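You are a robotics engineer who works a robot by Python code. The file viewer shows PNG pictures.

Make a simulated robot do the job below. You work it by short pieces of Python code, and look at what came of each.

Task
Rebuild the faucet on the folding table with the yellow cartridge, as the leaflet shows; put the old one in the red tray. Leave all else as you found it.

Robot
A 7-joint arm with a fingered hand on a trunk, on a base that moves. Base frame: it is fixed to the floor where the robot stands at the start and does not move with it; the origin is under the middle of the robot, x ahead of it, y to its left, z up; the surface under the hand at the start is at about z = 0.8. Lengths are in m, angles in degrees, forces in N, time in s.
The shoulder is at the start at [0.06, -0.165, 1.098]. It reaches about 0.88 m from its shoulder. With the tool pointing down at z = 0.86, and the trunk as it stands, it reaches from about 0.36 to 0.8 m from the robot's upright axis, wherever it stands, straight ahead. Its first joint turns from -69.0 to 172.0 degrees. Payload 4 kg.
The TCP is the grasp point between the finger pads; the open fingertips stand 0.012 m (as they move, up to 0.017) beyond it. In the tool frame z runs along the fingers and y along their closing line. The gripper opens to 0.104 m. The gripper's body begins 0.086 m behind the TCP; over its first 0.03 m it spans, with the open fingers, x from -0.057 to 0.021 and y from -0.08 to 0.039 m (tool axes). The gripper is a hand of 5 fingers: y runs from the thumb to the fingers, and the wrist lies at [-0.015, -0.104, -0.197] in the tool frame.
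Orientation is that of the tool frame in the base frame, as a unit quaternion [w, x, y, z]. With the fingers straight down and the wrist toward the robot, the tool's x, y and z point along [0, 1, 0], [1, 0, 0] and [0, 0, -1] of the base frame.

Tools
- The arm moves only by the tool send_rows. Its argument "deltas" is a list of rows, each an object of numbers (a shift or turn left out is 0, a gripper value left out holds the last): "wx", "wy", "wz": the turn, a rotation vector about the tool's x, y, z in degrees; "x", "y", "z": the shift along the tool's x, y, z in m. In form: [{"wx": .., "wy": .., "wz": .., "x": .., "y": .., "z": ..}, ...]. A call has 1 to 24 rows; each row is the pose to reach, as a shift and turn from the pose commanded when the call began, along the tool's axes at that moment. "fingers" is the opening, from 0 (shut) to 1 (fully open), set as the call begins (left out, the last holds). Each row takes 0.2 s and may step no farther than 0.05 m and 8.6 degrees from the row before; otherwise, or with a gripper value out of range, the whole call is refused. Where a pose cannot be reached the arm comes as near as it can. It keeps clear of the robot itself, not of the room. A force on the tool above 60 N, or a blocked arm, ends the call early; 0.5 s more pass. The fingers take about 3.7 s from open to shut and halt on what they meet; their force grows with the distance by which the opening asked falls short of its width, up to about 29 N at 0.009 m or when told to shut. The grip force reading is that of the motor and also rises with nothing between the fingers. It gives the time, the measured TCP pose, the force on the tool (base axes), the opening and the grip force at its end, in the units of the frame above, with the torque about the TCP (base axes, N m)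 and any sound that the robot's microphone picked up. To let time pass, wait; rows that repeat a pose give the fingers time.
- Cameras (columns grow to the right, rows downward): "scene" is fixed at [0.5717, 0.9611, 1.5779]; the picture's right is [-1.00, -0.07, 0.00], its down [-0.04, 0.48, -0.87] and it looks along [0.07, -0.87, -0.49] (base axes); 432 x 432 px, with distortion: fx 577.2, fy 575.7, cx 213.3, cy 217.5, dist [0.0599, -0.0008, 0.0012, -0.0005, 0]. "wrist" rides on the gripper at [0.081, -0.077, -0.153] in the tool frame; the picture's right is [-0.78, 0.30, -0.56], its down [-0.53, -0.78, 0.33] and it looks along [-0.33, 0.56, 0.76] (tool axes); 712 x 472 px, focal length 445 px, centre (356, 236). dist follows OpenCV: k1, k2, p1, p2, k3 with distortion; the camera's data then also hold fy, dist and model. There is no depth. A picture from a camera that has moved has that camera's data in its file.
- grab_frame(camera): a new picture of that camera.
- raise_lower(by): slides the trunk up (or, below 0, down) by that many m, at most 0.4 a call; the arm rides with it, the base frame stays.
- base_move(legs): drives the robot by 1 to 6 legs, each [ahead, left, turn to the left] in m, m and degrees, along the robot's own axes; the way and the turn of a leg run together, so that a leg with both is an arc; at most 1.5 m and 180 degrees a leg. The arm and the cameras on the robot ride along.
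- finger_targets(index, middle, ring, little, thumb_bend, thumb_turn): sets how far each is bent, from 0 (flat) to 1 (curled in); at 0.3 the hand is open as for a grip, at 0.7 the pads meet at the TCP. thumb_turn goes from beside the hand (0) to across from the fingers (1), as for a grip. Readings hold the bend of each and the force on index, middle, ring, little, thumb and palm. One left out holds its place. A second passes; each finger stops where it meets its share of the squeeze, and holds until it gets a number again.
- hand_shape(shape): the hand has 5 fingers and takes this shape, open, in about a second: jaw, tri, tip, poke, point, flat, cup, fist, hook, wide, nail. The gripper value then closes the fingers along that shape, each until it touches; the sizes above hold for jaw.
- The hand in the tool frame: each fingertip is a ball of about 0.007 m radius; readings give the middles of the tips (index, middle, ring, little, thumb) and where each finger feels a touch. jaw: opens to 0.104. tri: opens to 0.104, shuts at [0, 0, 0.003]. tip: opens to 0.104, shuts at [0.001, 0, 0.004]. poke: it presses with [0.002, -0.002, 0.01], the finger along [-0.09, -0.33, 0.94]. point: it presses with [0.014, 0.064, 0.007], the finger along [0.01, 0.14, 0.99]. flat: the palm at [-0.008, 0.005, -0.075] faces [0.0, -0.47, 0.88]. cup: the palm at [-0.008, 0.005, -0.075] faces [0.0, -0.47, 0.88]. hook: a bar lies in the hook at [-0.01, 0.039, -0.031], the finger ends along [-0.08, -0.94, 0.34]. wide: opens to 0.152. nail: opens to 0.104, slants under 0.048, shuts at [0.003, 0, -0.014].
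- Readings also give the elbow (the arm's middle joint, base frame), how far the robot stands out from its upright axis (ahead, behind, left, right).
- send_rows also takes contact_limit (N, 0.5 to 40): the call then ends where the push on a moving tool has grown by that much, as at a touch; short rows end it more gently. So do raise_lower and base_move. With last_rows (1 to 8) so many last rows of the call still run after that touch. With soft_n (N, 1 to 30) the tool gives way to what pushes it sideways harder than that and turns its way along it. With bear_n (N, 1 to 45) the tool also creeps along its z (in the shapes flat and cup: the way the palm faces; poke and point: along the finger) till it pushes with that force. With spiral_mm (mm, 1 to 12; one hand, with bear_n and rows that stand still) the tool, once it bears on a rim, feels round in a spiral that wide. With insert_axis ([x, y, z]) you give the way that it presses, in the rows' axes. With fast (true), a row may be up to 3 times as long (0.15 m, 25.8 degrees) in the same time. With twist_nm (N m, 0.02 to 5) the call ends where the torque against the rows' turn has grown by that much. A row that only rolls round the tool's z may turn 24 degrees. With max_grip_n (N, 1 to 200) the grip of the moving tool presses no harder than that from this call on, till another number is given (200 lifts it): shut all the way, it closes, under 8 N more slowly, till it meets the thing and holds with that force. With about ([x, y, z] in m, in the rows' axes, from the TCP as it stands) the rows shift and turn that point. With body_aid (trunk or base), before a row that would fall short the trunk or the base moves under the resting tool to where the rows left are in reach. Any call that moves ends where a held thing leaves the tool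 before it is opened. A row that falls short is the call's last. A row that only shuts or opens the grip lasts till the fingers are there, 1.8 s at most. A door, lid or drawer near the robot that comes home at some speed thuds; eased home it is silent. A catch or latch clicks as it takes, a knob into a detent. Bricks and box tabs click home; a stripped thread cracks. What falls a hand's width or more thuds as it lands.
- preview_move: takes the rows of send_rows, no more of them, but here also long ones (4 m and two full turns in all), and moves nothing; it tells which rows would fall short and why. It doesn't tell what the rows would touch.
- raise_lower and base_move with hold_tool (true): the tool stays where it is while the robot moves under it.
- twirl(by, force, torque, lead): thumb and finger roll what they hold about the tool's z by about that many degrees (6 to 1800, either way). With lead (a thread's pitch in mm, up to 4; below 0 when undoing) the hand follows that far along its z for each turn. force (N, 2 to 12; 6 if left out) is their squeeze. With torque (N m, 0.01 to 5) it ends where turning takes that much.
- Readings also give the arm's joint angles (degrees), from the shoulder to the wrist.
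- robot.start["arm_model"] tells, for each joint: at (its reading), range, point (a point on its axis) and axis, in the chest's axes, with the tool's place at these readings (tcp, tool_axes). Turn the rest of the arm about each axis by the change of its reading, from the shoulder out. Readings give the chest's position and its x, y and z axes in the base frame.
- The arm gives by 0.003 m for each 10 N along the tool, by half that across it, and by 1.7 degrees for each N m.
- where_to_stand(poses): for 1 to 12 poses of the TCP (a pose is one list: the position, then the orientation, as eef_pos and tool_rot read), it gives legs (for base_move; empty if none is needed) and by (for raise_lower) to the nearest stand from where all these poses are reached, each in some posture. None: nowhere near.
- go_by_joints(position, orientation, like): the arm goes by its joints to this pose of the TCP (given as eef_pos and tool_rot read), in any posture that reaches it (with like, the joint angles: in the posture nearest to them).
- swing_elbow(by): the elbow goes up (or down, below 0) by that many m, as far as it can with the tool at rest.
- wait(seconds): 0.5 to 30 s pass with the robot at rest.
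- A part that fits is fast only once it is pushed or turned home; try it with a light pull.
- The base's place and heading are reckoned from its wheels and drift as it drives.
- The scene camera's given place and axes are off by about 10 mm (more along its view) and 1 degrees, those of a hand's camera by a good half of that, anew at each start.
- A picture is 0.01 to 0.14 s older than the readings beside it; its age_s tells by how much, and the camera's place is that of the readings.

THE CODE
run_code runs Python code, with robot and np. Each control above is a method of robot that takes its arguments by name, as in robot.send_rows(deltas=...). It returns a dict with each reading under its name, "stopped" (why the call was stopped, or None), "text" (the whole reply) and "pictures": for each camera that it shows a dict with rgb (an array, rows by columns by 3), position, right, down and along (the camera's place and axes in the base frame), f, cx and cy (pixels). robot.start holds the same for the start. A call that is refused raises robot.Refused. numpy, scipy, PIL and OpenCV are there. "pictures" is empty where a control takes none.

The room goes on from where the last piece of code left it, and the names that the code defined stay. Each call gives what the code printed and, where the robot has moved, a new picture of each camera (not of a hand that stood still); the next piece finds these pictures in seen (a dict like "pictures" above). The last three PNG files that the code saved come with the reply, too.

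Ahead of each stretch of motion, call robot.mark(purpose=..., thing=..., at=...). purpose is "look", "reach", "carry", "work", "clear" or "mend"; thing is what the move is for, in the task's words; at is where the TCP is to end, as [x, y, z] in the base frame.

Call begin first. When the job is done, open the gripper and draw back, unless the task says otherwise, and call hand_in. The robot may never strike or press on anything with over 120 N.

Request:
begin()

```text
The code runs in /workdir/runs/start0.
clock: 0.0
eef_pos: [0.4818, -0.1981, 1.118]
tool_rot: [-0.001, 0.707, 0.707, 0.0]
force: [-0.7, 0.5, 0.3]
moment: [0.01, 0.0, -0.02]
finger_gap: 0.1038
grasp_force: 0.1
shape: jaw
bend: [0.3, 0.3, 0.3, 0.3, 0.3, 0.97]
finger forces: [0.0, 0.0, 0.0, 0.1, 0.0, 0.1]
fingertips: [[0.0058, 0.0576, 0.0025], [-0.0106, 0.0599, 0.0046], [-0.0279, 0.0587, 0.0001], [-0.0433, 0.0567, -0.0195], [-0.0005, -0.0583, 0.0021]]
joint angles: [-11.1, 133.3, 31.6, 115.9, 107.0, -57.2, 49.6]
elbow: [0.1213, -0.4058, 1.3335]
trunk travel left (down, up): [-0.593, 0.317]
robot x, y, heading: [0.0021, 0.0034, -0.0]
stands out: [0.559, 0.24, 0.24, 0.49]
chest position: [0.0011, -0.0034, 1.1024]
chest axes: [[1.0, 0.0, -0.0016], [0.0, 1.0, 0.0029], [0.0016, -0.0029, 1.0]]
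at 0 s; pictures: scene, wrist
```

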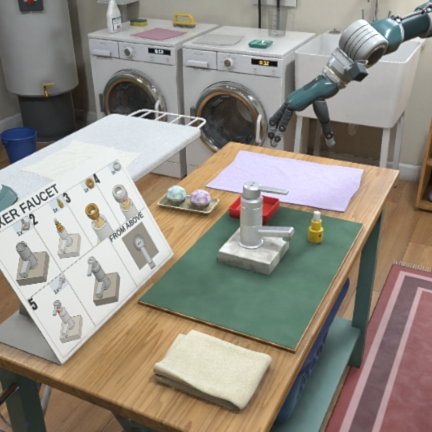

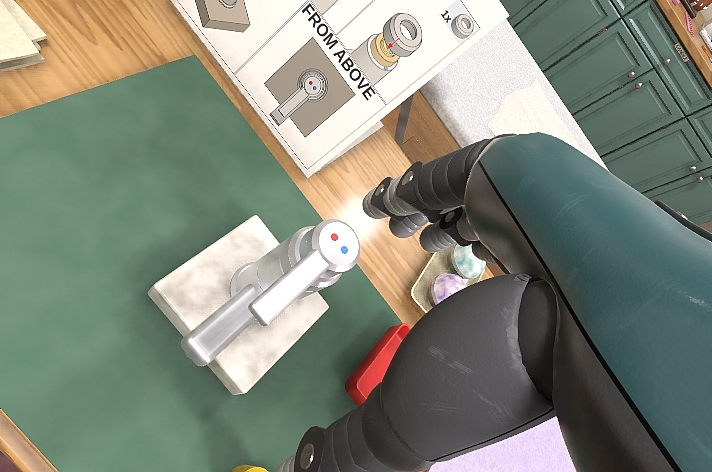

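```python
from PIL import Image
import cv2
print(robot.start.keys())
print(robot.start['arm_model'])
for k,p in robot.start['pictures'].items():
    print(k,{a:b for a,b in p.items() if a!='rgb'})
def crop(p,box,s,name):
    im=Image.fromarray(p['rgb'] if isinstance(p,dict) else p).crop(box)
    im=im.resize((int(im.width*s),int(im.height*s)),Image.LANCZOS); im.save(name)
S0=robot.start['pictures']['scene']; W0=robot.start['pictures']['wrist']
crop(S0,(0,150,190,370),5,'a.png')
crop(S0,(190,160,350,290),6,'b.png')
crop(W0,(170,0,520,190),3,'c.png')
```

```text
dict_keys(['stopped', 'text', 'clock', 'eef_pos', 'tool_rot', 'force', 'moment', 'finger_gap', 'grasp_force', 'shape', 'bend', 'finger forces', 'fingertips', 'joint angles', 'elbow', 'trunk travel left (down, up)', 'robot x, y, heading', 'stands out', 'chest position', 'chest axes', 'pictures', 'arm_model'])
{'at': [-11.12, 133.33, 31.61, 115.89, 107.01, -57.23, 49.63], 'range': [[-66.0, 170.0], [-23.0, 147.0], [-147.0, 147.0], [2.0, 144.0], [-164.0, 164.0], [-115.0, 115.0], [-172.0, 172.0]], 'point': [[0.0583, -0.0918, -0.0047], [0.0583, -0.1618, -0.0045], [0.0717, -0.2358, 0.0644], [0.1211, -0.4013, 0.2294], [0.2092, -0.3456, 0.2326], [0.3747, -0.2061, 0.2095], [0.4079, -0.2063, 0.1657]], 'axis': [[0.0, -1.0, 0.0029], [-0.9815, 0.0006, 0.1912], [0.1312, -0.7254, 0.6757], [-0.3959, 0.5865, 0.7066], [0.7603, 0.6408, -0.1058], [0.6082, -0.6453, 0.4623], [0.6032, -0.0028, -0.7975]], 'slides': [False, False, False, False, False, False, False], 'tcp': [0.4795, -0.1919, 0.0124], 'tool_axes': [[-0.0009, 1.0, -0.0042], [1.0, 0.0009, 0.0018], [0.0018, -0.0042, -1.0]]}
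scene {'position': array([0.5717, 0.9611, 1.5779]), 'right': array([-0.9972, -0.0749,  0.    ]), 'down': array([-0.0364,  0.4842, -0.8742]), 'along': array([ 0.0655, -0.8717, -0.4856]), 'f': 577.2, 'cx': 213.3, 'cy': 217.5, 'fy': 575.7, 'dist': array([ 0.0599, -0.0008,  0.0012, -0.0005,  0.    ]), 'model': 'radial', 'age_s': 0.072}
wrist {'position': array([ 0.4054, -0.1162,  1.271 ]), 'right': array([ 0.2974, -0.7774,  0.5543]), 'down': array([-0.7774, -0.5342, -0.3322]), 'along': array([ 0.5544, -0.332 , -0.7632]), 'f': 444.6, 'cx': 356.0, 'cy': 236.0, 'age_s': 0.092}
at 0 s; pictures: a.png, b.png, c.png
```

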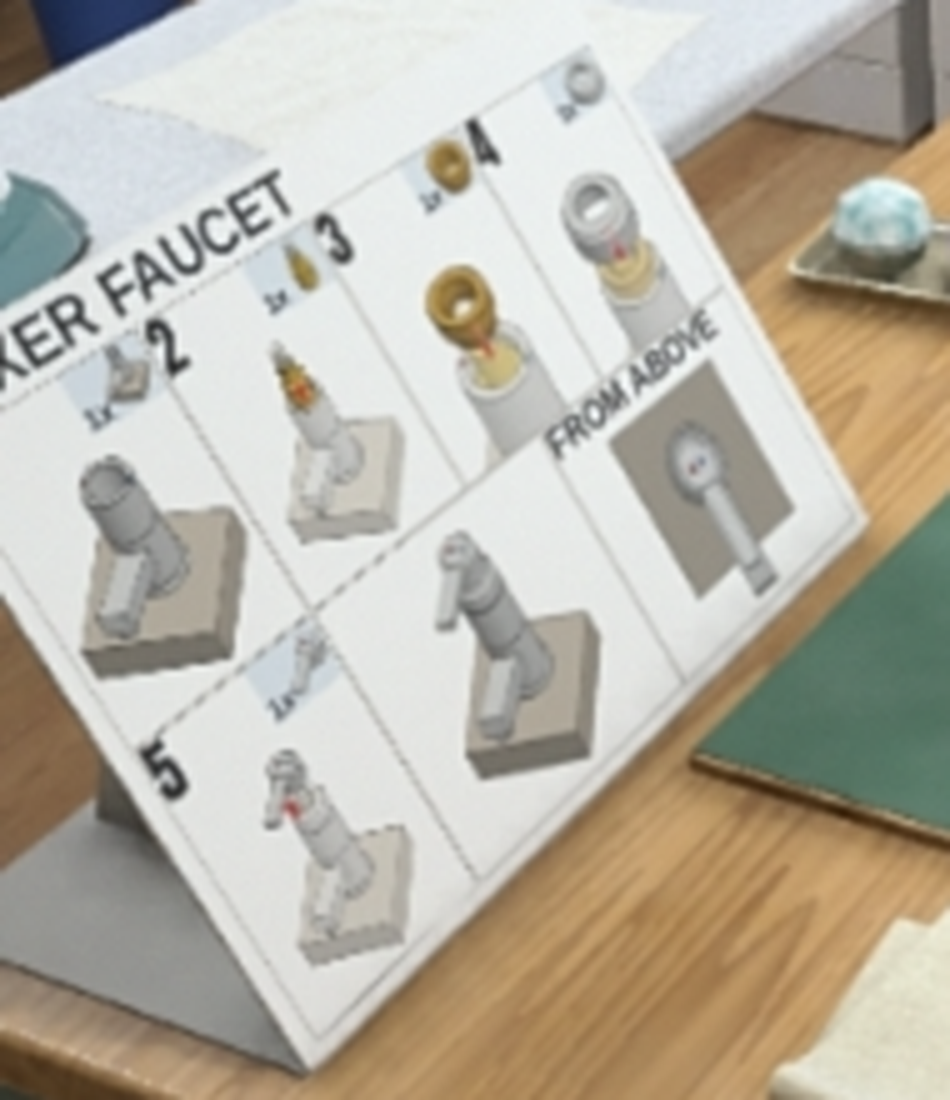

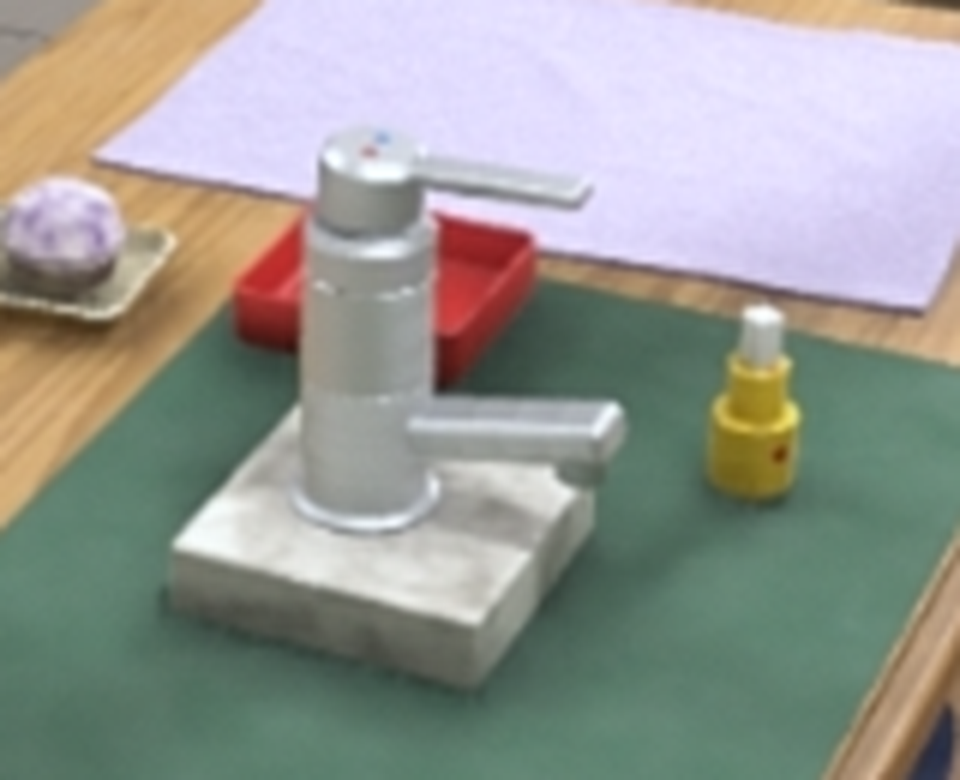

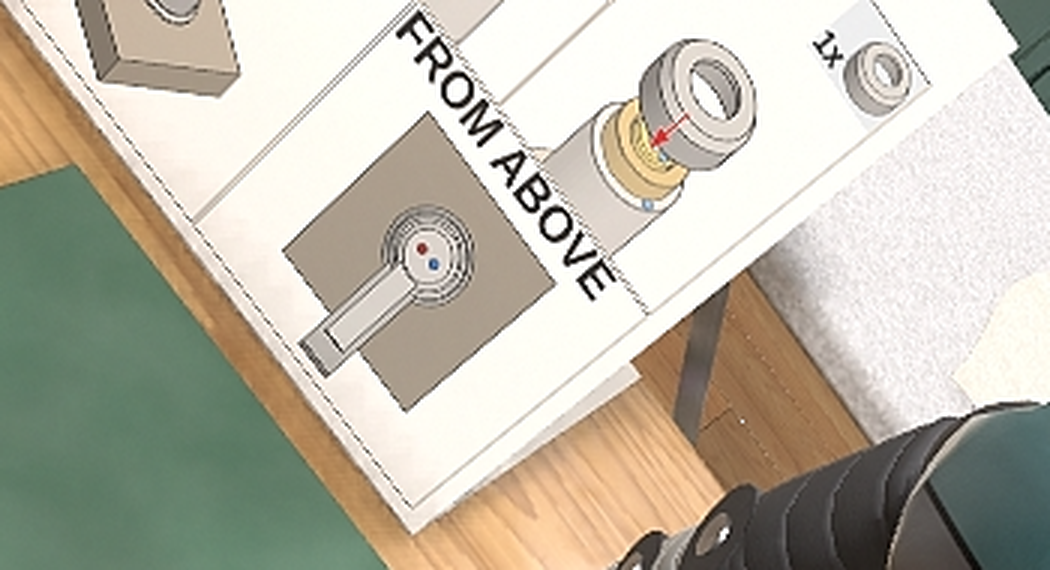

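```python
def avg(cam,n=8):
    ps=[robot.grab_frame(camera=cam)['pictures'][cam] for _ in range(n)]
    p=dict(ps[-1]); p['rgb']=np.clip(np.mean([q['rgb'].astype(float) for q in ps],0),0,255).astype(np.uint8); return p
S0=avg('scene',12); W0=avg('wrist',6)
src=np.float32([[-38,220],[118,157],[174,254],[61,364]])
# rectify leaflet
dst=np.float32([[0,0],[1400,0],[1400,950],[0,950]])
H=cv2.getPerspectiveTransform(src,dst)
Image.fromarray(cv2.warpPerspective(S0['rgb'],H,(1400,950),flags=cv2.INTER_CUBIC)).save('a.png')
crop(W0,(130,190,430,472),3.5,'b.png')
crop(S0,(0,0,432,432),2.5,'c.png')
```

```text
at 0 s; pictures: a.png, b.png, c.png
```

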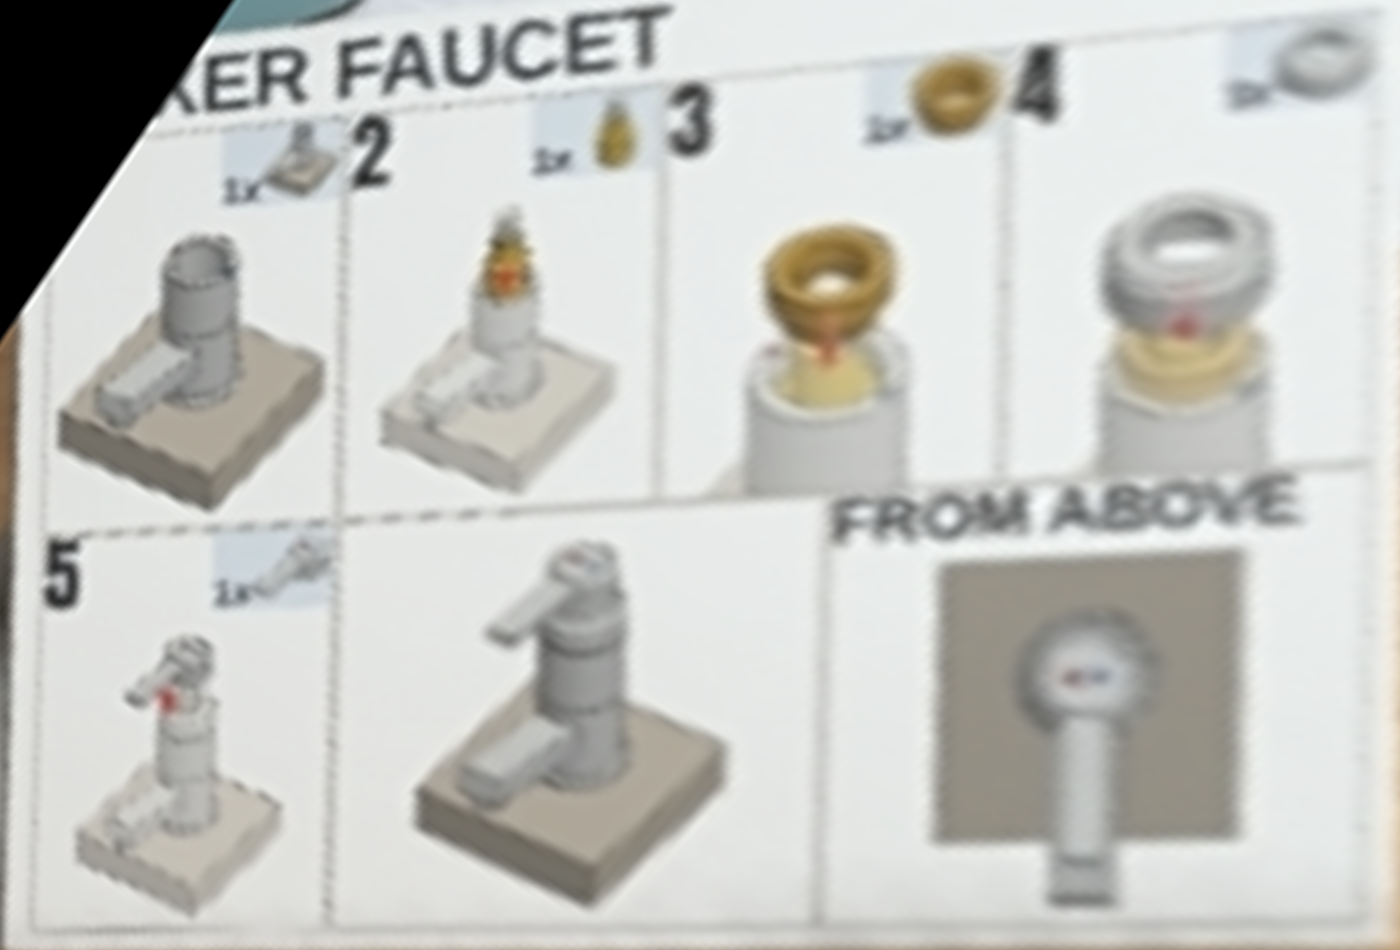

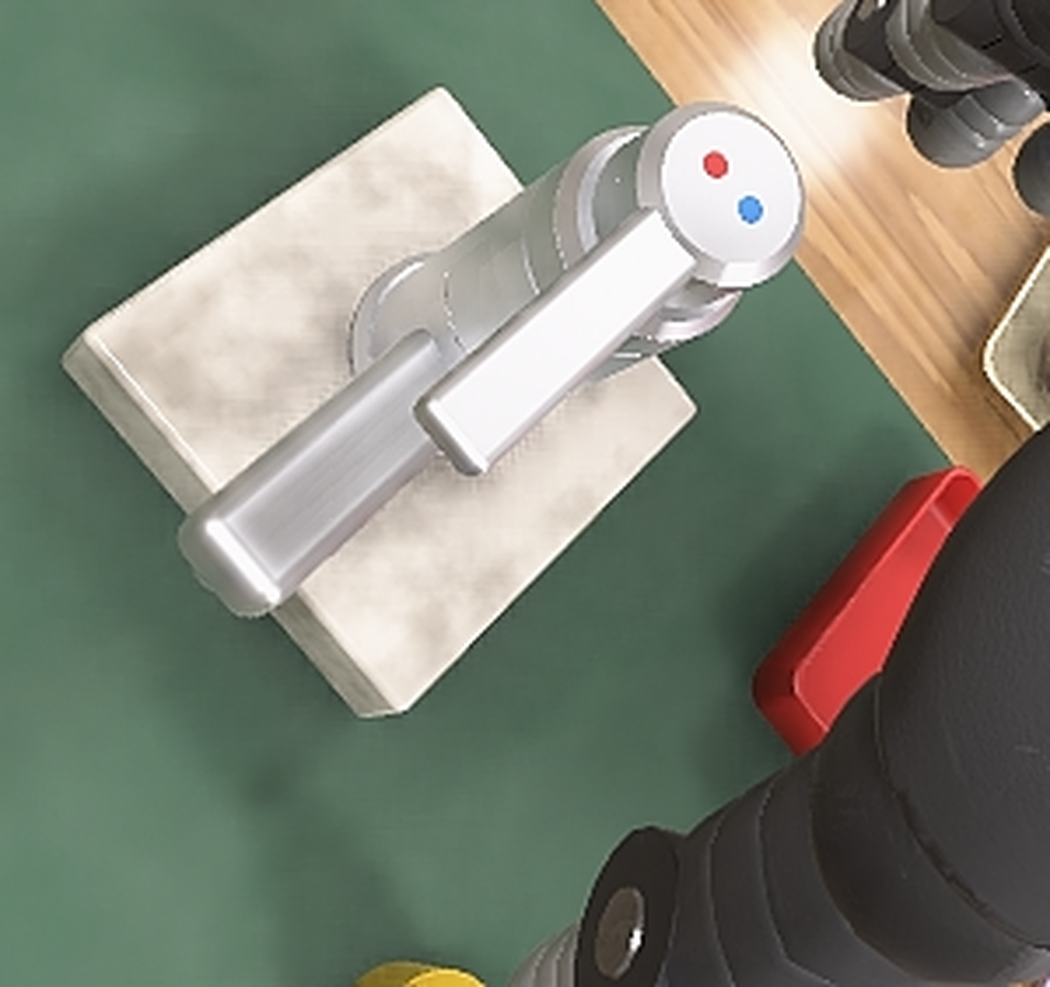

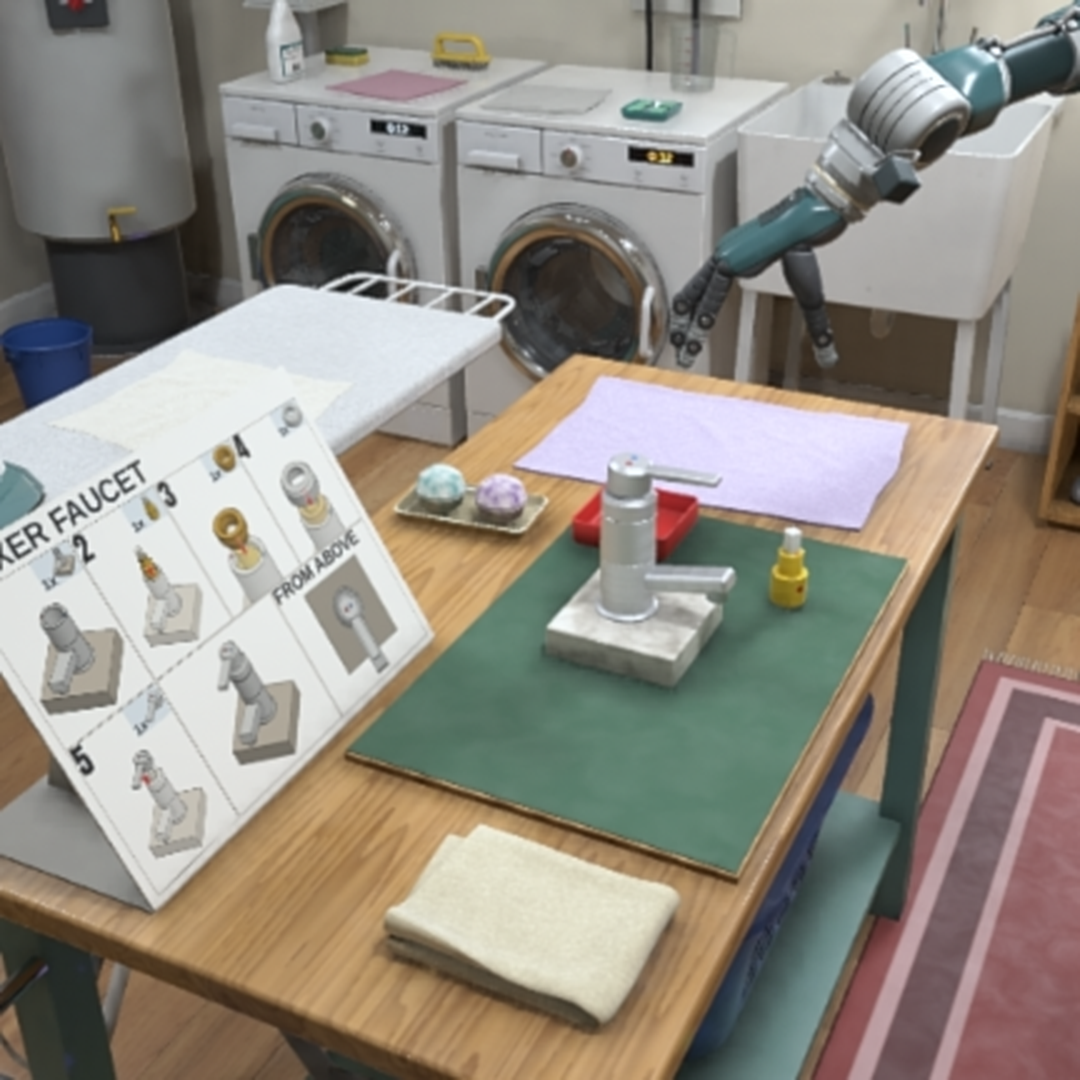

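```python
from scipy.spatial.transform import Rotation as Rot
from scipy.optimize import least_squares
np.set_printoptions(precision=4,suppress=True,linewidth=150)
def ray(p,uv):
    fy=p.get('fy',p['f'])
    if 'dist' in p:
        K=np.array([[p['f'],0,p['cx']],[0,fy,p['cy']],[0,0,1]])
        x,y=cv2.undistortPoints(np.array([[uv]],float),K,np.array(p['dist'],float))[0,0]
    else: x,y=(uv[0]-p['cx'])/p['f'],(uv[1]-p['cy'])/fy
    d=x*np.array(p['right'])+y*np.array(p['down'])+np.array(p['along'])
    return np.array(p['position']),d/np.linalg.norm(d)
def proj(p,X):
    X=np.atleast_2d(X)-np.array(p['position'])
    c=X@np.array([p['right'],p['down'],p['along']]).T
    x,y=c[:,0]/c[:,2],c[:,1]/c[:,2]
    if 'dist' in p:
        k1,k2,p1,p2,k3=p['dist']; r2=x*x+y*y; g=1+k1*r2+k2*r2*r2
        x,y=x*g+2*p1*x*y+p2*(r2+2*x*x),y*g+p1*(r2+2*y*y)+2*p2*x*y
    return np.stack([x*p['f']+p['cx'],y*p.get('fy',p['f'])+p['cy']],1)
def onz(p,uv,z):
    o,d=ray(p,uv); return o+d*(z-o[2])/d[2]
def tri(obs):
    A=np.zeros((3,3));b=np.zeros(3);rs=[ray(p,uv) for p,uv in obs]
    for o,d in rs:
        M=np.eye(3)-np.outer(d,d);A+=M;b+=M@o
    X=np.linalg.solve(A,b)
    return X,[round(float(np.linalg.norm(np.cross(X-o,d))),4) for o,d in rs]
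s=lambda u,v:(190+u/6,160+v/6); w=lambda u,v:(130+u/3.5,190+v/3.5)
pairs={'red':(s(369,152),w(715,164)),'blue':(s(382,137),w(750,209)),'slab++':(s(172,545),w(442,87)),'slab-+':(s(478,625),w(88,332)),'slab--':(s(596,485),w(402,710)),
'slab-+bot':(s(475,688),w(63,360)),'levtip':(s(583,185),w(455,432)),'matcorner':((347/2.5,755/2.5),(195.5,55)),'leaf':((174,254),(308,177))}
for k,(a,b) in pairs.items(): print(k,*tri([(S0,a),(W0,b)]))
for z in (0.8,0.805):
    print('cart',onz(S0,s(752,480),z),'tray',onz(S0,s(240,340),z),onz(S0,s(450,385),z),onz(S0,s(535,280),z))
    print('mat',[onz(S0,(u/2.5,v/2.5),z) for u,v in[(347,755),(738,876),(907,560)]])
R0=Rot.from_quat(np.roll(robot.start['tool_rot'],-1)); tips=R0.apply(robot.start['fingertips'])+robot.start['eef_pos']
print(proj(S0,tips)*2.5, proj(W0,tips))
crop(S0,(230,170,340,270),10,'a.png')
crop(S0,(255,80,355,160),10,'b.png')
```

```text
red [ 0.5762 -0.2102  1.0144] [0.0034, 0.0034]
blue [ 0.5713 -0.2209  1.0154] [0.0031, 0.0031]
slab++ [ 0.6484 -0.1771  0.8585] [0.0047, 0.0047]
slab-+ [ 0.5317 -0.1304  0.8573] [0.0055, 0.0055]
slab-- [ 0.4838 -0.249   0.8492] [0.0068, 0.0068]
slab-+bot [ 0.5313 -0.1301  0.8287] [0.0052, 0.0052]
levtip [ 0.4983 -0.1848  1.0153] [0.0034, 0.0034]
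matcorner [ 0.8114 -0.0244  0.8201] [0.0075, 0.0075]
leaf [ 0.76   -0.2161  0.8208] [0.0057, 0.0057]
cart [ 0.4042 -0.3353  0.8   ] tray [ 0.6306 -0.4436  0.8   ] [ 0.5337 -0.4086  0.8   ] [ 0.4929 -0.5136  0.8   ]
mat [array([ 0.8107, -0.0421,  0.8   ]), array([0.4768, 0.0872, 0.8   ]), array([ 0.2698, -0.4296,  0.8   ])]
cart [ 0.4053 -0.327   0.805 ] tray [ 0.6303 -0.4345  0.805 ] [ 0.534  -0.3998  0.805 ] [ 0.4934 -0.5041  0.805 ]
mat [array([ 0.8092, -0.0356,  0.805 ]), array([0.4774, 0.0928, 0.805 ]), array([ 0.2717, -0.4207,  0.805 ])]
[[672.766  364.2534]
 [669.7974 359.3418]
 [671.2771 347.155 ]
 [674.4793 319.6521]
 [810.2315 364.4812]] [[382.0171 211.8912]
 [405.095  227.8453]
 [435.0799 244.8202]
 [484.5807 251.9511]
 [308.9153 468.5671]]
at 0 s; pictures: a.png, b.png
```

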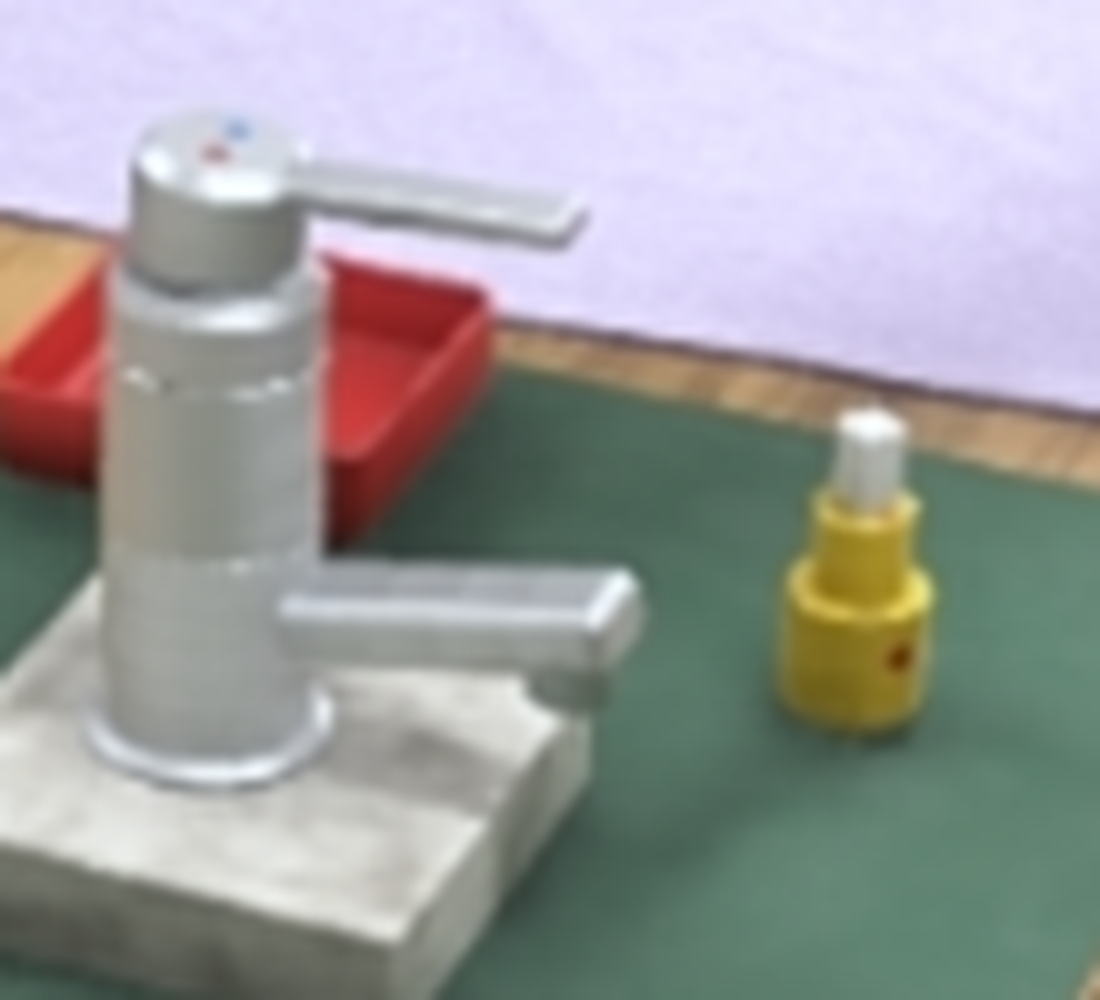

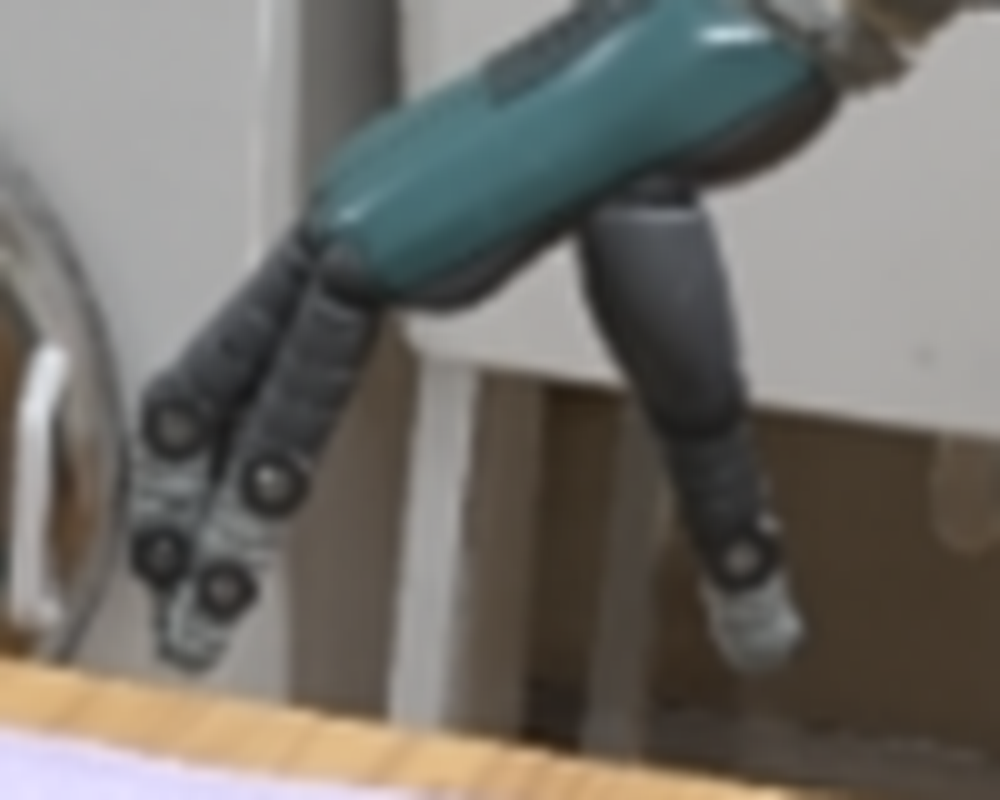

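```python
import copy
def Rq(q): return Rot.from_quat(np.roll(q,-1))
def qR(R): return list(np.roll(R.as_quat(),1))
Rdown=Rot.from_matrix(np.array([[0,1,0],[1,0,0],[0,0,-1]]).T)
def Ryaw(a): return Rot.from_euler('z',a,degrees=True)*Rdown
def yaw_of(R): y=R.apply([0,1,0]); return np.degrees(np.arctan2(y[1],y[0]))
last=robot.start
def cur(): return np.array(last['eef_pos']),Rq(last['tool_rot'])
def show(r,full=False):
    global last; last=r
    R=Rq(r['tool_rot'])
    if full: print(r['text']); return
    print('t',r['clock'],'pos',np.array(r['eef_pos']),'yaw %.1f'%yaw_of(R),'zax',R.apply([0,0,1]),'F',r['force'],'M',r['moment'],'gap',r['finger_gap'],'grip',r['grasp_force'],'ff',r['finger forces'],'stop',r['stopped'])
    ex={k:v for k,v in r.items() if k not in robot.start}
    if ex: print('   ',ex)
def rows_from(poses,base=None):
    p0,R0=base or cur(); out=[]
    for p,R in poses:
        d=R0.inv().apply(np.array(p)-p0); wv=(R0.inv()*R).as_rotvec(degrees=True)
        out.append(dict(x=float(d[0]),y=float(d[1]),z=float(d[2]),wx=float(wv[0]),wy=float(wv[1]),wz=float(wv[2])))
    return out
S1=dict(S0); S1['cx']+=5.7; S1['cy']-=2
for k,(a,b) in pairs.items(): print(k,*tri([(S1,a),(W0,b)]))
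im=cv2.resize(W0['rgb'],None,fx=3,fy=3,interpolation=cv2.INTER_CUBIC)
nom=np.array([[0.006,0.059,0.003],[-0.011,0.059,0.004],[-0.028,0.06,0],[-0.043,0.057,-0.019],[0,-0.06,0.002]])
for X in R0.apply(nom)+robot.start['eef_pos']:
    uv=proj(W0,X)[0]*3; r=0.007*444.6/np.dot(X-W0['position'],W0['along'])*3
    cv2.circle(im,(int(uv[0]),int(uv[1])),int(r),(255,0,0),1)
Image.fromarray(im[500:1416,800:1600]).save('a.png')
for yaws in ([30,67,100,130,160],[-20,-45,-70,-90]):
    r=robot.preview_move(deltas=rows_from([([0.575,-0.215,1.0],Ryaw(a)) for a in yaws])); print(yaws,r['text'])
r=robot.preview_move(deltas=rows_from([([0.575,-0.215,1.0],Ryaw(67)),([0.62,-0.03,1.05],Ryaw(67)),([0.62,-0.03,0.84],Ryaw(67))])); print(r['text'])
r=robot.preview_move(deltas=rows_from([([0.575,-0.215,1.0],Ryaw(67)),([0.42,-0.3,1.05],Ryaw(67)),([0.42,-0.3,0.88],Ryaw(67))])); print(r['text'])
```

```text
red [ 0.5867 -0.2156  1.004 ] [0.0004, 0.0004]
blue [ 0.5819 -0.227   1.0047] [0.0001, 0.0001]
slab++ [ 0.659  -0.18    0.8478] [0.001, 0.001]
slab-+ [ 0.5396 -0.132   0.848 ] [0.0006, 0.0006]
slab-- [ 0.4917 -0.2546  0.8373] [0.0013, 0.0013]
slab-+bot [ 0.5392 -0.1317  0.8192] [0.0002, 0.0002]
levtip [ 0.5064 -0.1891  1.0056] [0.0008, 0.0008]
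matcorner [ 0.8221 -0.0234  0.8124] [0.0047, 0.0047]
leaf [ 0.7729 -0.2201  0.8092] [0.0027, 0.0027]
[30, 67, 100, 130, 160] would fall short: row 5 (row 5: joint 1, 2 at its end (1 is at the shoulder); short by 0.002 m and 31.0 degrees; another posture of the arm reaches the last pose; with body_aid the robot looks for a place from which the rows are in reach)
fingertips at the last pose, as now bent (base frame): [[0.519, -0.2, 0.996], [0.523, -0.184, 0.995], [0.529, -0.168, 0.999], [0.536, -0.154, 1.018], [0.631, -0.234, 0.998]]
[-20, -45, -70, -90] every row is in reach
fingertips at the last pose, as now bent (base frame): [[0.581, -0.272, 0.997], [0.564, -0.273, 0.996], [0.547, -0.273, 1.0], [0.532, -0.271, 1.019], [0.575, -0.155, 0.997]]
would fall short: row 2, 3 (row 2: joint 1, 2 at its end (1 is at the shoulder); short by 0.014 m and 0.0 degrees; another posture of the arm reaches the last pose; with body_aid the robot looks for a place from which the rows are in reach)
fingertips at the last pose, as now bent (base frame): [[0.637, 0.027, 0.836], [0.653, 0.021, 0.835], [0.669, 0.014, 0.839], [0.682, 0.007, 0.858], [0.597, -0.083, 0.837]]
every row is in reach
fingertips at the last pose, as now bent (base frame): [[0.437, -0.243, 0.876], [0.453, -0.249, 0.875], [0.469, -0.256, 0.879], [0.482, -0.263, 0.898], [0.397, -0.354, 0.877]]
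at 0 s; pictures: scene, wrist, a.png
```

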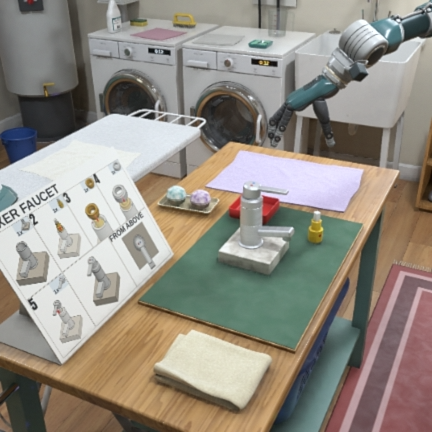

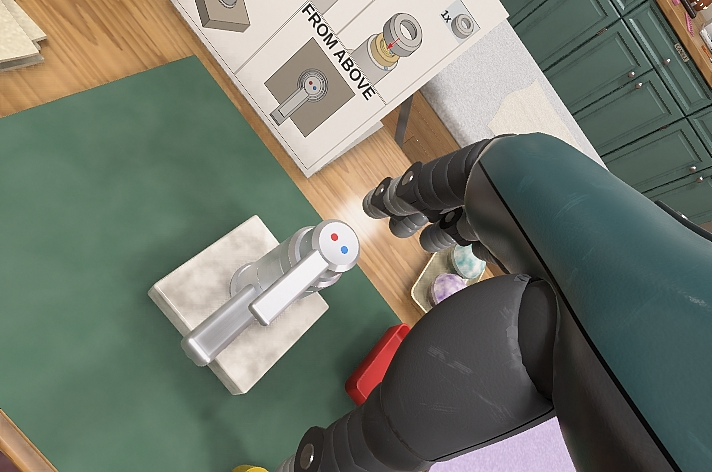

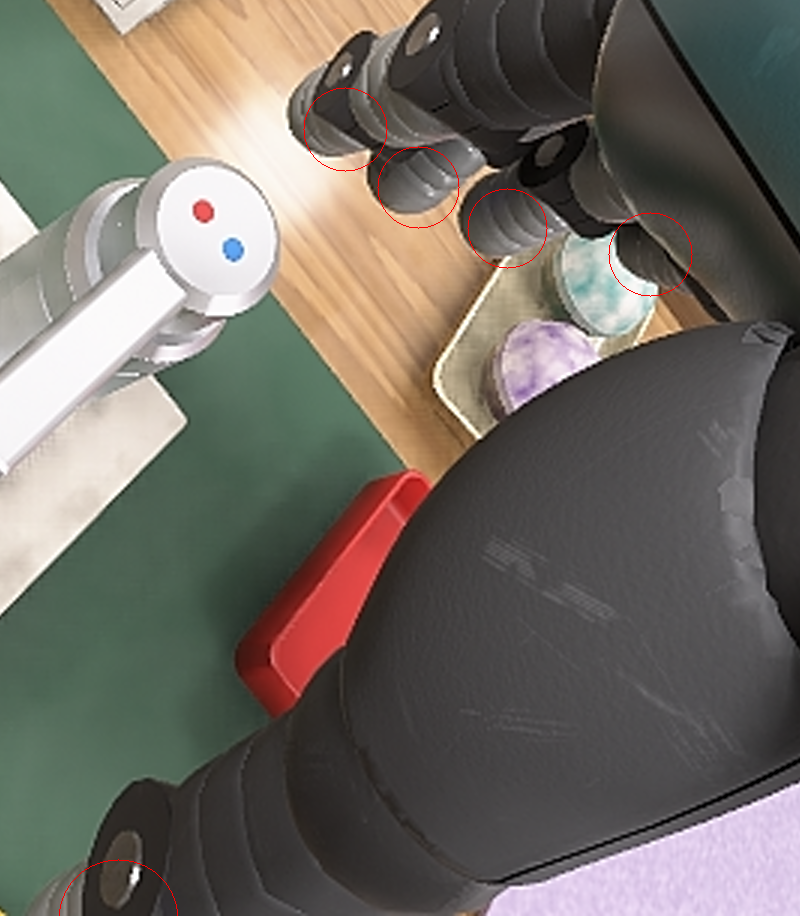

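```python
from scipy.spatial.transform import Slerp
from scipy.interpolate import CubicSpline
def path(wps,v=0.15,wv=32,nmin=3,corner=0.03):
    """smooth path from the current pose through waypoints [(pos,R)], with rounded corners and eased ends"""
    p0,R0=cur(); P=[p0]+[np.array(p,float) for p,_ in wps]; Rs=[R0]+[R for _,R in wps]
    T=[0]
    for i in range(1,len(P)):
        T.append(T[-1]+max(np.linalg.norm(P[i]-P[i-1])/v,np.degrees((Rs[i-1].inv()*Rs[i]).magnitude())/wv,1e-3))
    T=np.array(T); P=np.array(P); sl=Slerp(T,Rot.concatenate(Rs))
    n=max(nmin,int(np.ceil(T[-1]/0.2))+2)
    wts=np.minimum(np.minimum(np.arange(1,n+1),np.arange(n,0,-1)),3)/3.
    ts=np.cumsum(wts)/wts.sum()*T[-1]; out=[]
    for t in ts:
        t=min(t,T[-1]); h=min(corner/v,t,T[-1]-t); tt=np.linspace(t-h,t+h,9)
        out.append((np.array([np.interp(tt,T,P[:,k]).mean() for k in range(3)]),sl(t)))
    return out
def go(wps,v=0.15,wv=32,nmin=3,corner=0.03,check=True,full=False,**kw):
    ps=path(wps,v,wv,nmin,corner); assert len(ps)<=24,len(ps)
    rows=rows_from(ps)
    if check:
        t=robot.preview_move(deltas=rows)['text']
        if 'every row is in reach' not in t: print('NOT MOVED',t); raise RuntimeError('reach')
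    r=robot.send_rows(deltas=rows,**kw); show(r,full); return r
views=[dict(W=W0,S=S0,pos=np.array(robot.start['eef_pos']),R=R0)]
def snap(n=4):
    v=dict(W=avg('wrist',n),S=avg('scene',n),pos=cur()[0],R=cur()[1]); views.append(v); print('view',len(views)-1); return v
robot.mark(purpose='reach',thing='faucet lever',at=[0.584,-0.221,0.99])
r=robot.hand_shape(shape='tri'); show(r,True)
r=go([([0.584,-0.221,1.05],Ryaw(68))],fingers=0.75,full=True)
V=snap()
crop(V['W'],(0,0,712,472),2,'a.png')
crop(V['S'],(200,110,320,270),7,'b.png')
```

```text
clock: 0.9
eef_pos: [0.4818, -0.1984, 1.1185]
tool_rot: [-0.001, 0.708, 0.706, 0.001]
force: [0.6, -0.4, 0.3]
moment: [0.03, 0.04, -0.01]
finger_gap: 0.1024
grasp_force: 0.0
shape: tri
bend: [0.31, 0.3, 0.92, 0.92, 0.3, 0.97]
finger forces: [0.1, 0.0, 0.1, 0.0, 0.0, 0.1]
fingertips: [[0.0077, 0.0578, 0.0036], [-0.0098, 0.0585, 0.0035], [-0.0255, -0.0078, -0.0492], [-0.0367, -0.0097, -0.0552], [-0.0005, -0.0583, 0.0021]]
joint angles: [-11.1, 133.3, 31.6, 115.8, 107.2, -57.3, 49.5]
elbow: [0.1213, -0.4058, 1.3335]
trunk travel left (down, up): [-0.593, 0.317]
robot x, y, heading: [0.0021, 0.0034, -0.0]
stands out: [0.559, 0.24, 0.24, 0.49]
chest position: [0.0011, -0.0034, 1.1024]
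chest axes: [[1.0, 0.0, -0.0015], [0.0, 1.0, 0.0029], [0.0015, -0.0029, 1.0]]
clock: 4.6
eef_pos: [0.5836, -0.2209, 1.0485]
tool_rot: [-0.001, 0.187, 0.982, -0.003]
force: [0.4, -0.1, -0.4]
moment: [0.01, 0.03, -0.01]
finger_gap: 0.0766
grasp_force: 0.0
shape: tri
bend: [0.4, 0.4, 0.95, 0.96, 0.41, 0.99]
finger forces: [0.0, 0.0, 0.0, 0.1, 0.0, 0.0]
fingertips: [[0.0094, 0.0453, 0.0036], [-0.0092, 0.0464, 0.0045], [-0.0252, -0.0068, -0.055], [-0.037, -0.0079, -0.0618], [0.0006, -0.0468, 0.0031]]
joint angles: [-53.4, 129.8, 57.0, 77.6, 140.7, -67.7, -52.6]
elbow: [0.2497, -0.4156, 1.2257]
joints allow a turn about the tool's z of: [150.0, -50.0]
trunk travel left (down, up): [-0.593, 0.317]
robot x, y, heading: [0.0021, 0.0034, -0.0]
stands out: [0.65, 0.24, 0.24, 0.495]
chest position: [0.0027, -0.0042, 1.1023]
chest axes: [[1.0, 0.0, -0.0026], [0.0, 1.0, 0.0032], [0.0026, -0.0032, 1.0]]
view 1
at 5 s; pictures: scene, wrist, a.png, b.png
```

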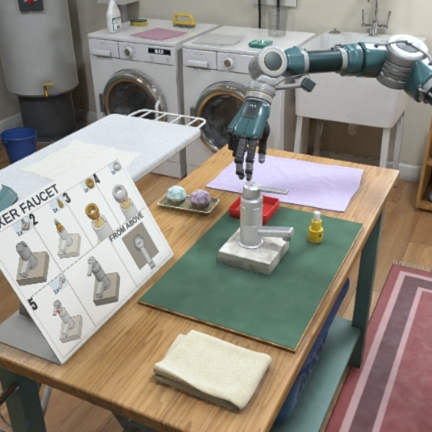

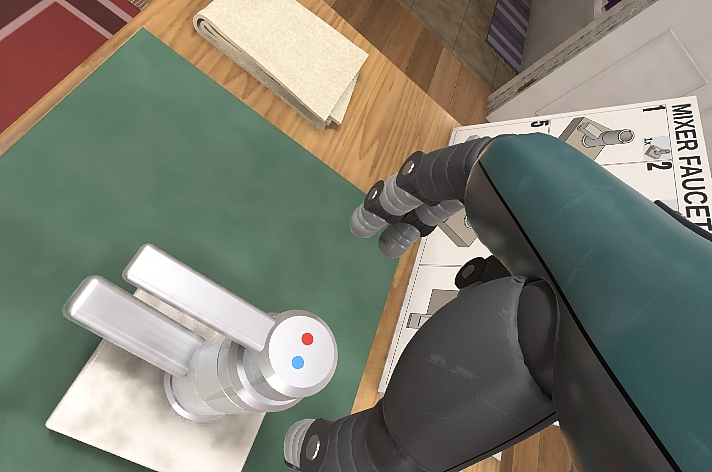

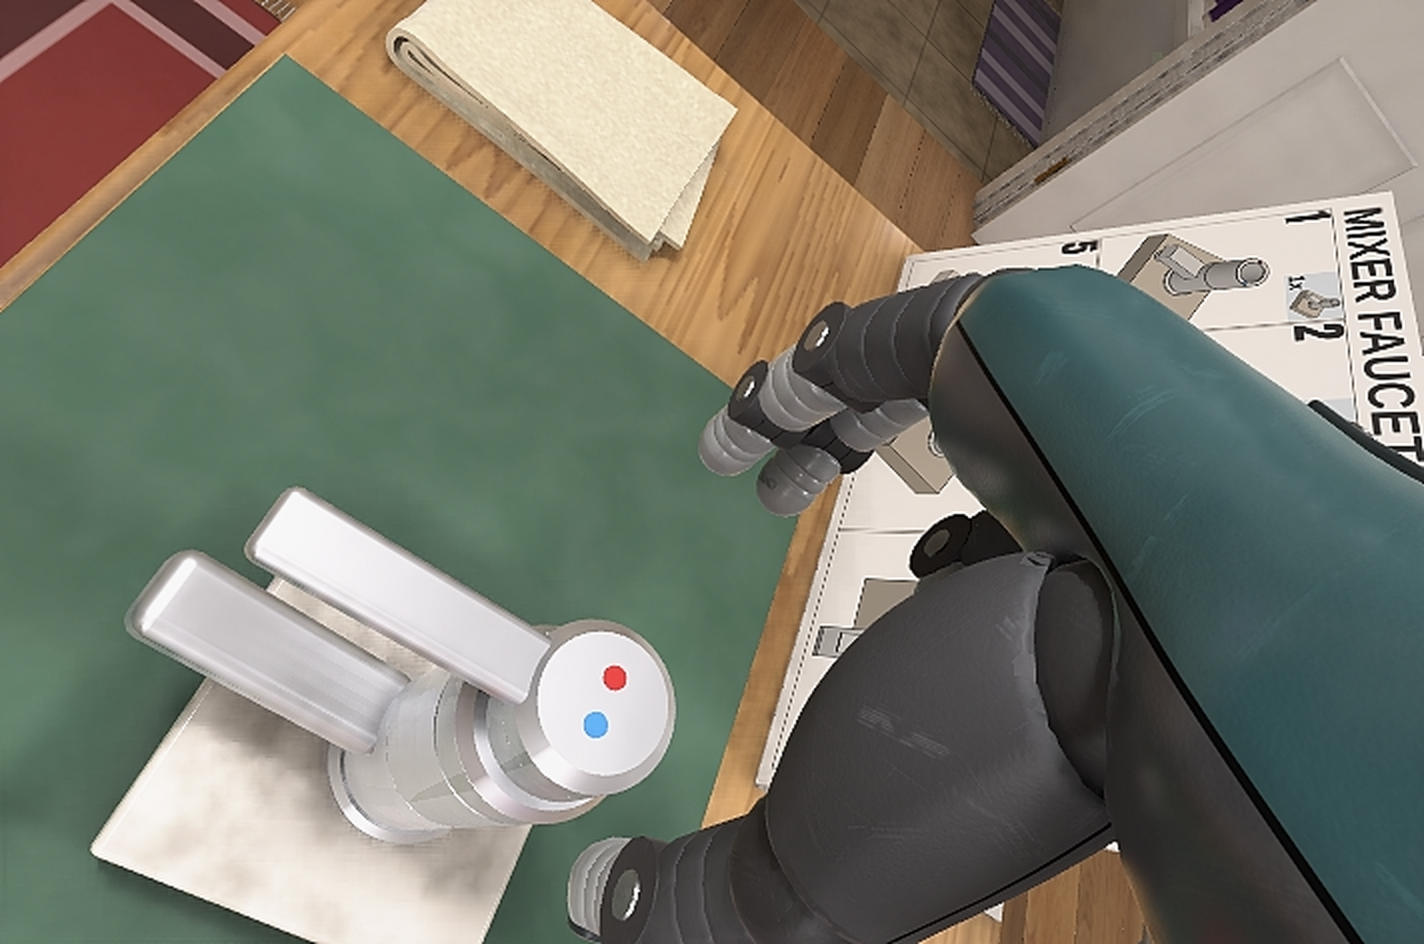

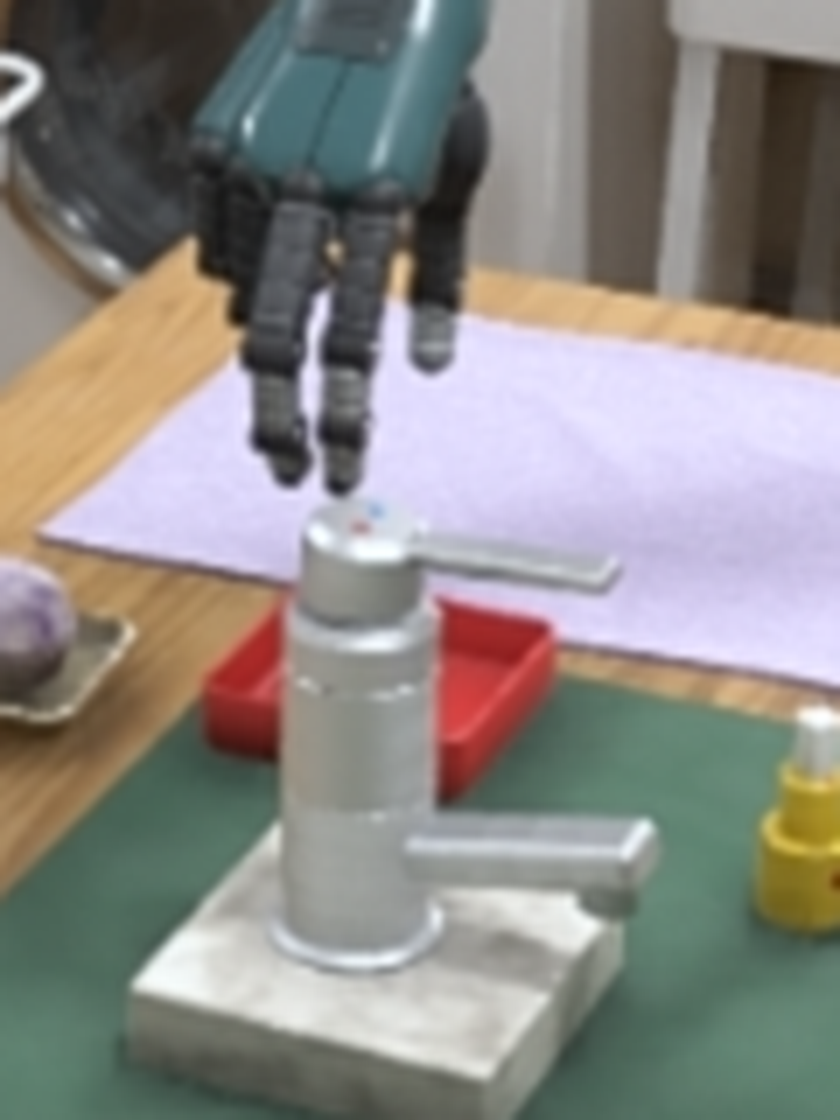

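```python
def dot(p,uv,kind,rad=10):
    im=p['rgb'].astype(float); u,v=int(uv[0]),int(uv[1]); sub=im[v-rad:v+rad+1,u-rad:u+rad+1]
    m=(sub[...,0]-sub[...,1]) if kind=='r' else (sub[...,2]-sub[...,0])
    m=np.clip(m-0.35*m.max(),0,None); m=np.minimum(m,0.5*m.max()); yy,xx=np.mgrid[v-rad:v+rad+1,u-rad:u+rad+1]
    return (float((m*xx).sum()/m.sum()+.5),float((m*yy).sum()/m.sum()+.5))
W1=views[1]['W']
obs={k:[('S',0,a,0.7),('W',0,b,1.0)] for k,(a,b) in pairs.items() if k not in('levtip','leaf')}
obs['red'][1]=('W',0,dot(W0,pairs['red'][1],'r',7),.5); obs['blue'][1]=('W',0,dot(W0,pairs['blue'][1],'b',7),.5)
obs['red'].append(('W',1,dot(W1,(307,339),'r'),.5)); obs['blue'].append(('W',1,dot(W1,(298,362),'b'),.5))
obs['slab--'].append(('W',1,(46,425.5),1.5))
obs['mat2']=[('S',0,(737/2.5,872/2.5),.7),('W',1,(143.5,27),1)]
obs['matcorner'][0]=('S',0,(348/2.5,752/2.5),.7)
obs['leaf2']=[('S',0,(61.3,364),1),('W',1,(453,127.5),1.5)]
obs['leaf']=[('S',0,(174,254),1),('W',0,(308,177),1.5),('W',1,(378.5,393),1.5)]
t1=np.array([[0.0088,0.0458,0.004],[-0.0092,0.0462,0.0042],[0,-0.0468,0.003]])
known=[('W',1,t1[0],(363.5,223),1.5),('W',1,t1[1],(393,243),1.5),
 ('S',1,t1[0],(249,177.1),.6),('S',1,t1[1],(241.3,176.5),.6),('S',1,t1[2],(261.7,160.3),.6),
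 ('S',0,nom[0],(274.3,143.7),.7),('S',0,nom[4],(330.3,143.8),.8),('W',0,nom[1],((800+412)/3,(500+173)/3),1.5),('W',0,nom[2],((800+500)/3,(500+218)/3),1.5),('W',0,nom[0],((800+333)/3,(500+113)/3),1.5)]
def corr(p,x):
    q=dict(p); A=np.array([p['right'],p['down'],p['along']]).T
    q['position']=np.array(p['position'])+A@x[3:6]; B=A@Rot.from_rotvec(x[:3]).as_matrix()
    q['right'],q['down'],q['along']=B.T; return q
cal=np.zeros(12)
def cam(c,i,x=None):
    x=cal if x is None else x
    return corr(views[i][c],x[:6] if c=='W' else x[6:12])
def BA():
    global cal,PT
    keys=list(obs); X0=[tri([(cam(c,i),uv) for c,i,uv,_ in obs[k]])[0] for k in keys]
    def f(x):
        res=[x[:3]/0.008,x[3:6]/0.004,x[6:9]/0.015,x[9:12]/0.012]; cc={}
        def C(c,i):
            if (c,i) not in cc: cc[c,i]=cam(c,i,x)
            return cc[c,i]
        for j,k in enumerate(keys):
            for c,i,uv,sg in obs[k]: res.append((proj(C(c,i),x[12+3*j:15+3*j])[0]-uv)/sg)
        for c,i,t,uv,sg in known: res.append((proj(C(c,i),views[i]['R'].apply(t)+views[i]['pos'])[0]-uv)/sg)
        return np.concatenate(res)
    o=least_squares(f,np.concatenate([cal]+X0),x_scale=0.01,loss='soft_l1',f_scale=2)
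    sd=np.sqrt(np.diag(np.linalg.inv(o.jac.T@o.jac)))
    cal=o.x[:12]; PT={k:o.x[12+3*j:15+3*j] for j,k in enumerate(keys)}
    print('cal',cal,'\nsd',sd[:12],'rms',np.sqrt(np.mean(o.fun**2)),'max',np.abs(o.fun).max())
    for j,k in enumerate(keys): print(k,PT[k],sd[12+3*j:15+3*j])
BA()
hub=(PT['red']+PT['blue'])/2; d=PT['red']-PT['blue']; print(hub,np.degrees(np.arctan2(d[1],d[0])))
def circ(c,r,z,n=72):
    a=np.linspace(0,2*np.pi,n); return np.stack([c[0]+r*np.cos(a),c[1]+r*np.sin(a),np.full(n,z)],1)
def overlay(p,box,sc,curves,name):
    im=np.array(Image.fromarray(p['rgb']).crop(box).resize((int((box[2]-box[0])*sc),int((box[3]-box[1])*sc)),Image.LANCZOS))
    for cv_ in curves:
        uv=(proj(p,cv_)-box[:2])*sc
        for q in uv: cv2.circle(im,(int(q[0]),int(q[1])),1,(255,0,255),-1)
    Image.fromarray(im).save(name)
cs=[circ(hub,.0165,hub[2]),circ(hub,.0195,hub[2]-.003),circ(hub,.0195,hub[2]-.028),circ(hub,.026,hub[2]-.038),circ(hub,.026,hub[2]-.055),circ(hub,.026,hub[2]-.102)]
overlay(cam('W',1),(150,290,360,440),6,cs,'a.png'); overlay(cam('W',0),(220,205,375,315),7,cs,'b.png'); overlay(cam('S',0),(230,170,300,260),11,cs,'c.png')
```

```text
cal [-0.004   0.0076 -0.0037  0.0002  0.0018  0.0048 -0.0014 -0.0109  0.0124 -0.0008  0.0007 -0.0043] 
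sd [0.0043 0.0036 0.0048 0.0009 0.0011 0.0018 0.0066 0.006  0.0038 0.0078 0.0085 0.008 ] rms 0.5267041408964526 max 1.4603977868831635
red [ 0.5878 -0.2214  1.0013] [0.0007 0.0005 0.0013]
blue [ 0.5831 -0.2329  1.0014] [0.0007 0.0006 0.0014]
slab++ [ 0.6615 -0.1876  0.8439] [0.0017 0.0016 0.0028]
slab-+ [ 0.5417 -0.139   0.8431] [0.0012 0.0013 0.0027]
slab-- [ 0.4929 -0.2604  0.8352] [0.0012 0.0015 0.0032]
slab-+bot [ 0.5412 -0.139   0.8138] [0.0013 0.0014 0.0029]
matcorner [ 0.8262 -0.0322  0.8096] [0.0025 0.002  0.0029]
mat2 [0.4945 0.1033 0.8111] [0.0016 0.0022 0.0024]
leaf2 [0.9357 0.1653 0.8065] [0.0034 0.0035 0.0034]
leaf [ 0.778  -0.2308  0.8041] [0.0026 0.0019 0.0036]
[ 0.5854 -0.2272  1.0014] 67.73207216339708
at 5 s; pictures: a.png, b.png, c.png
```

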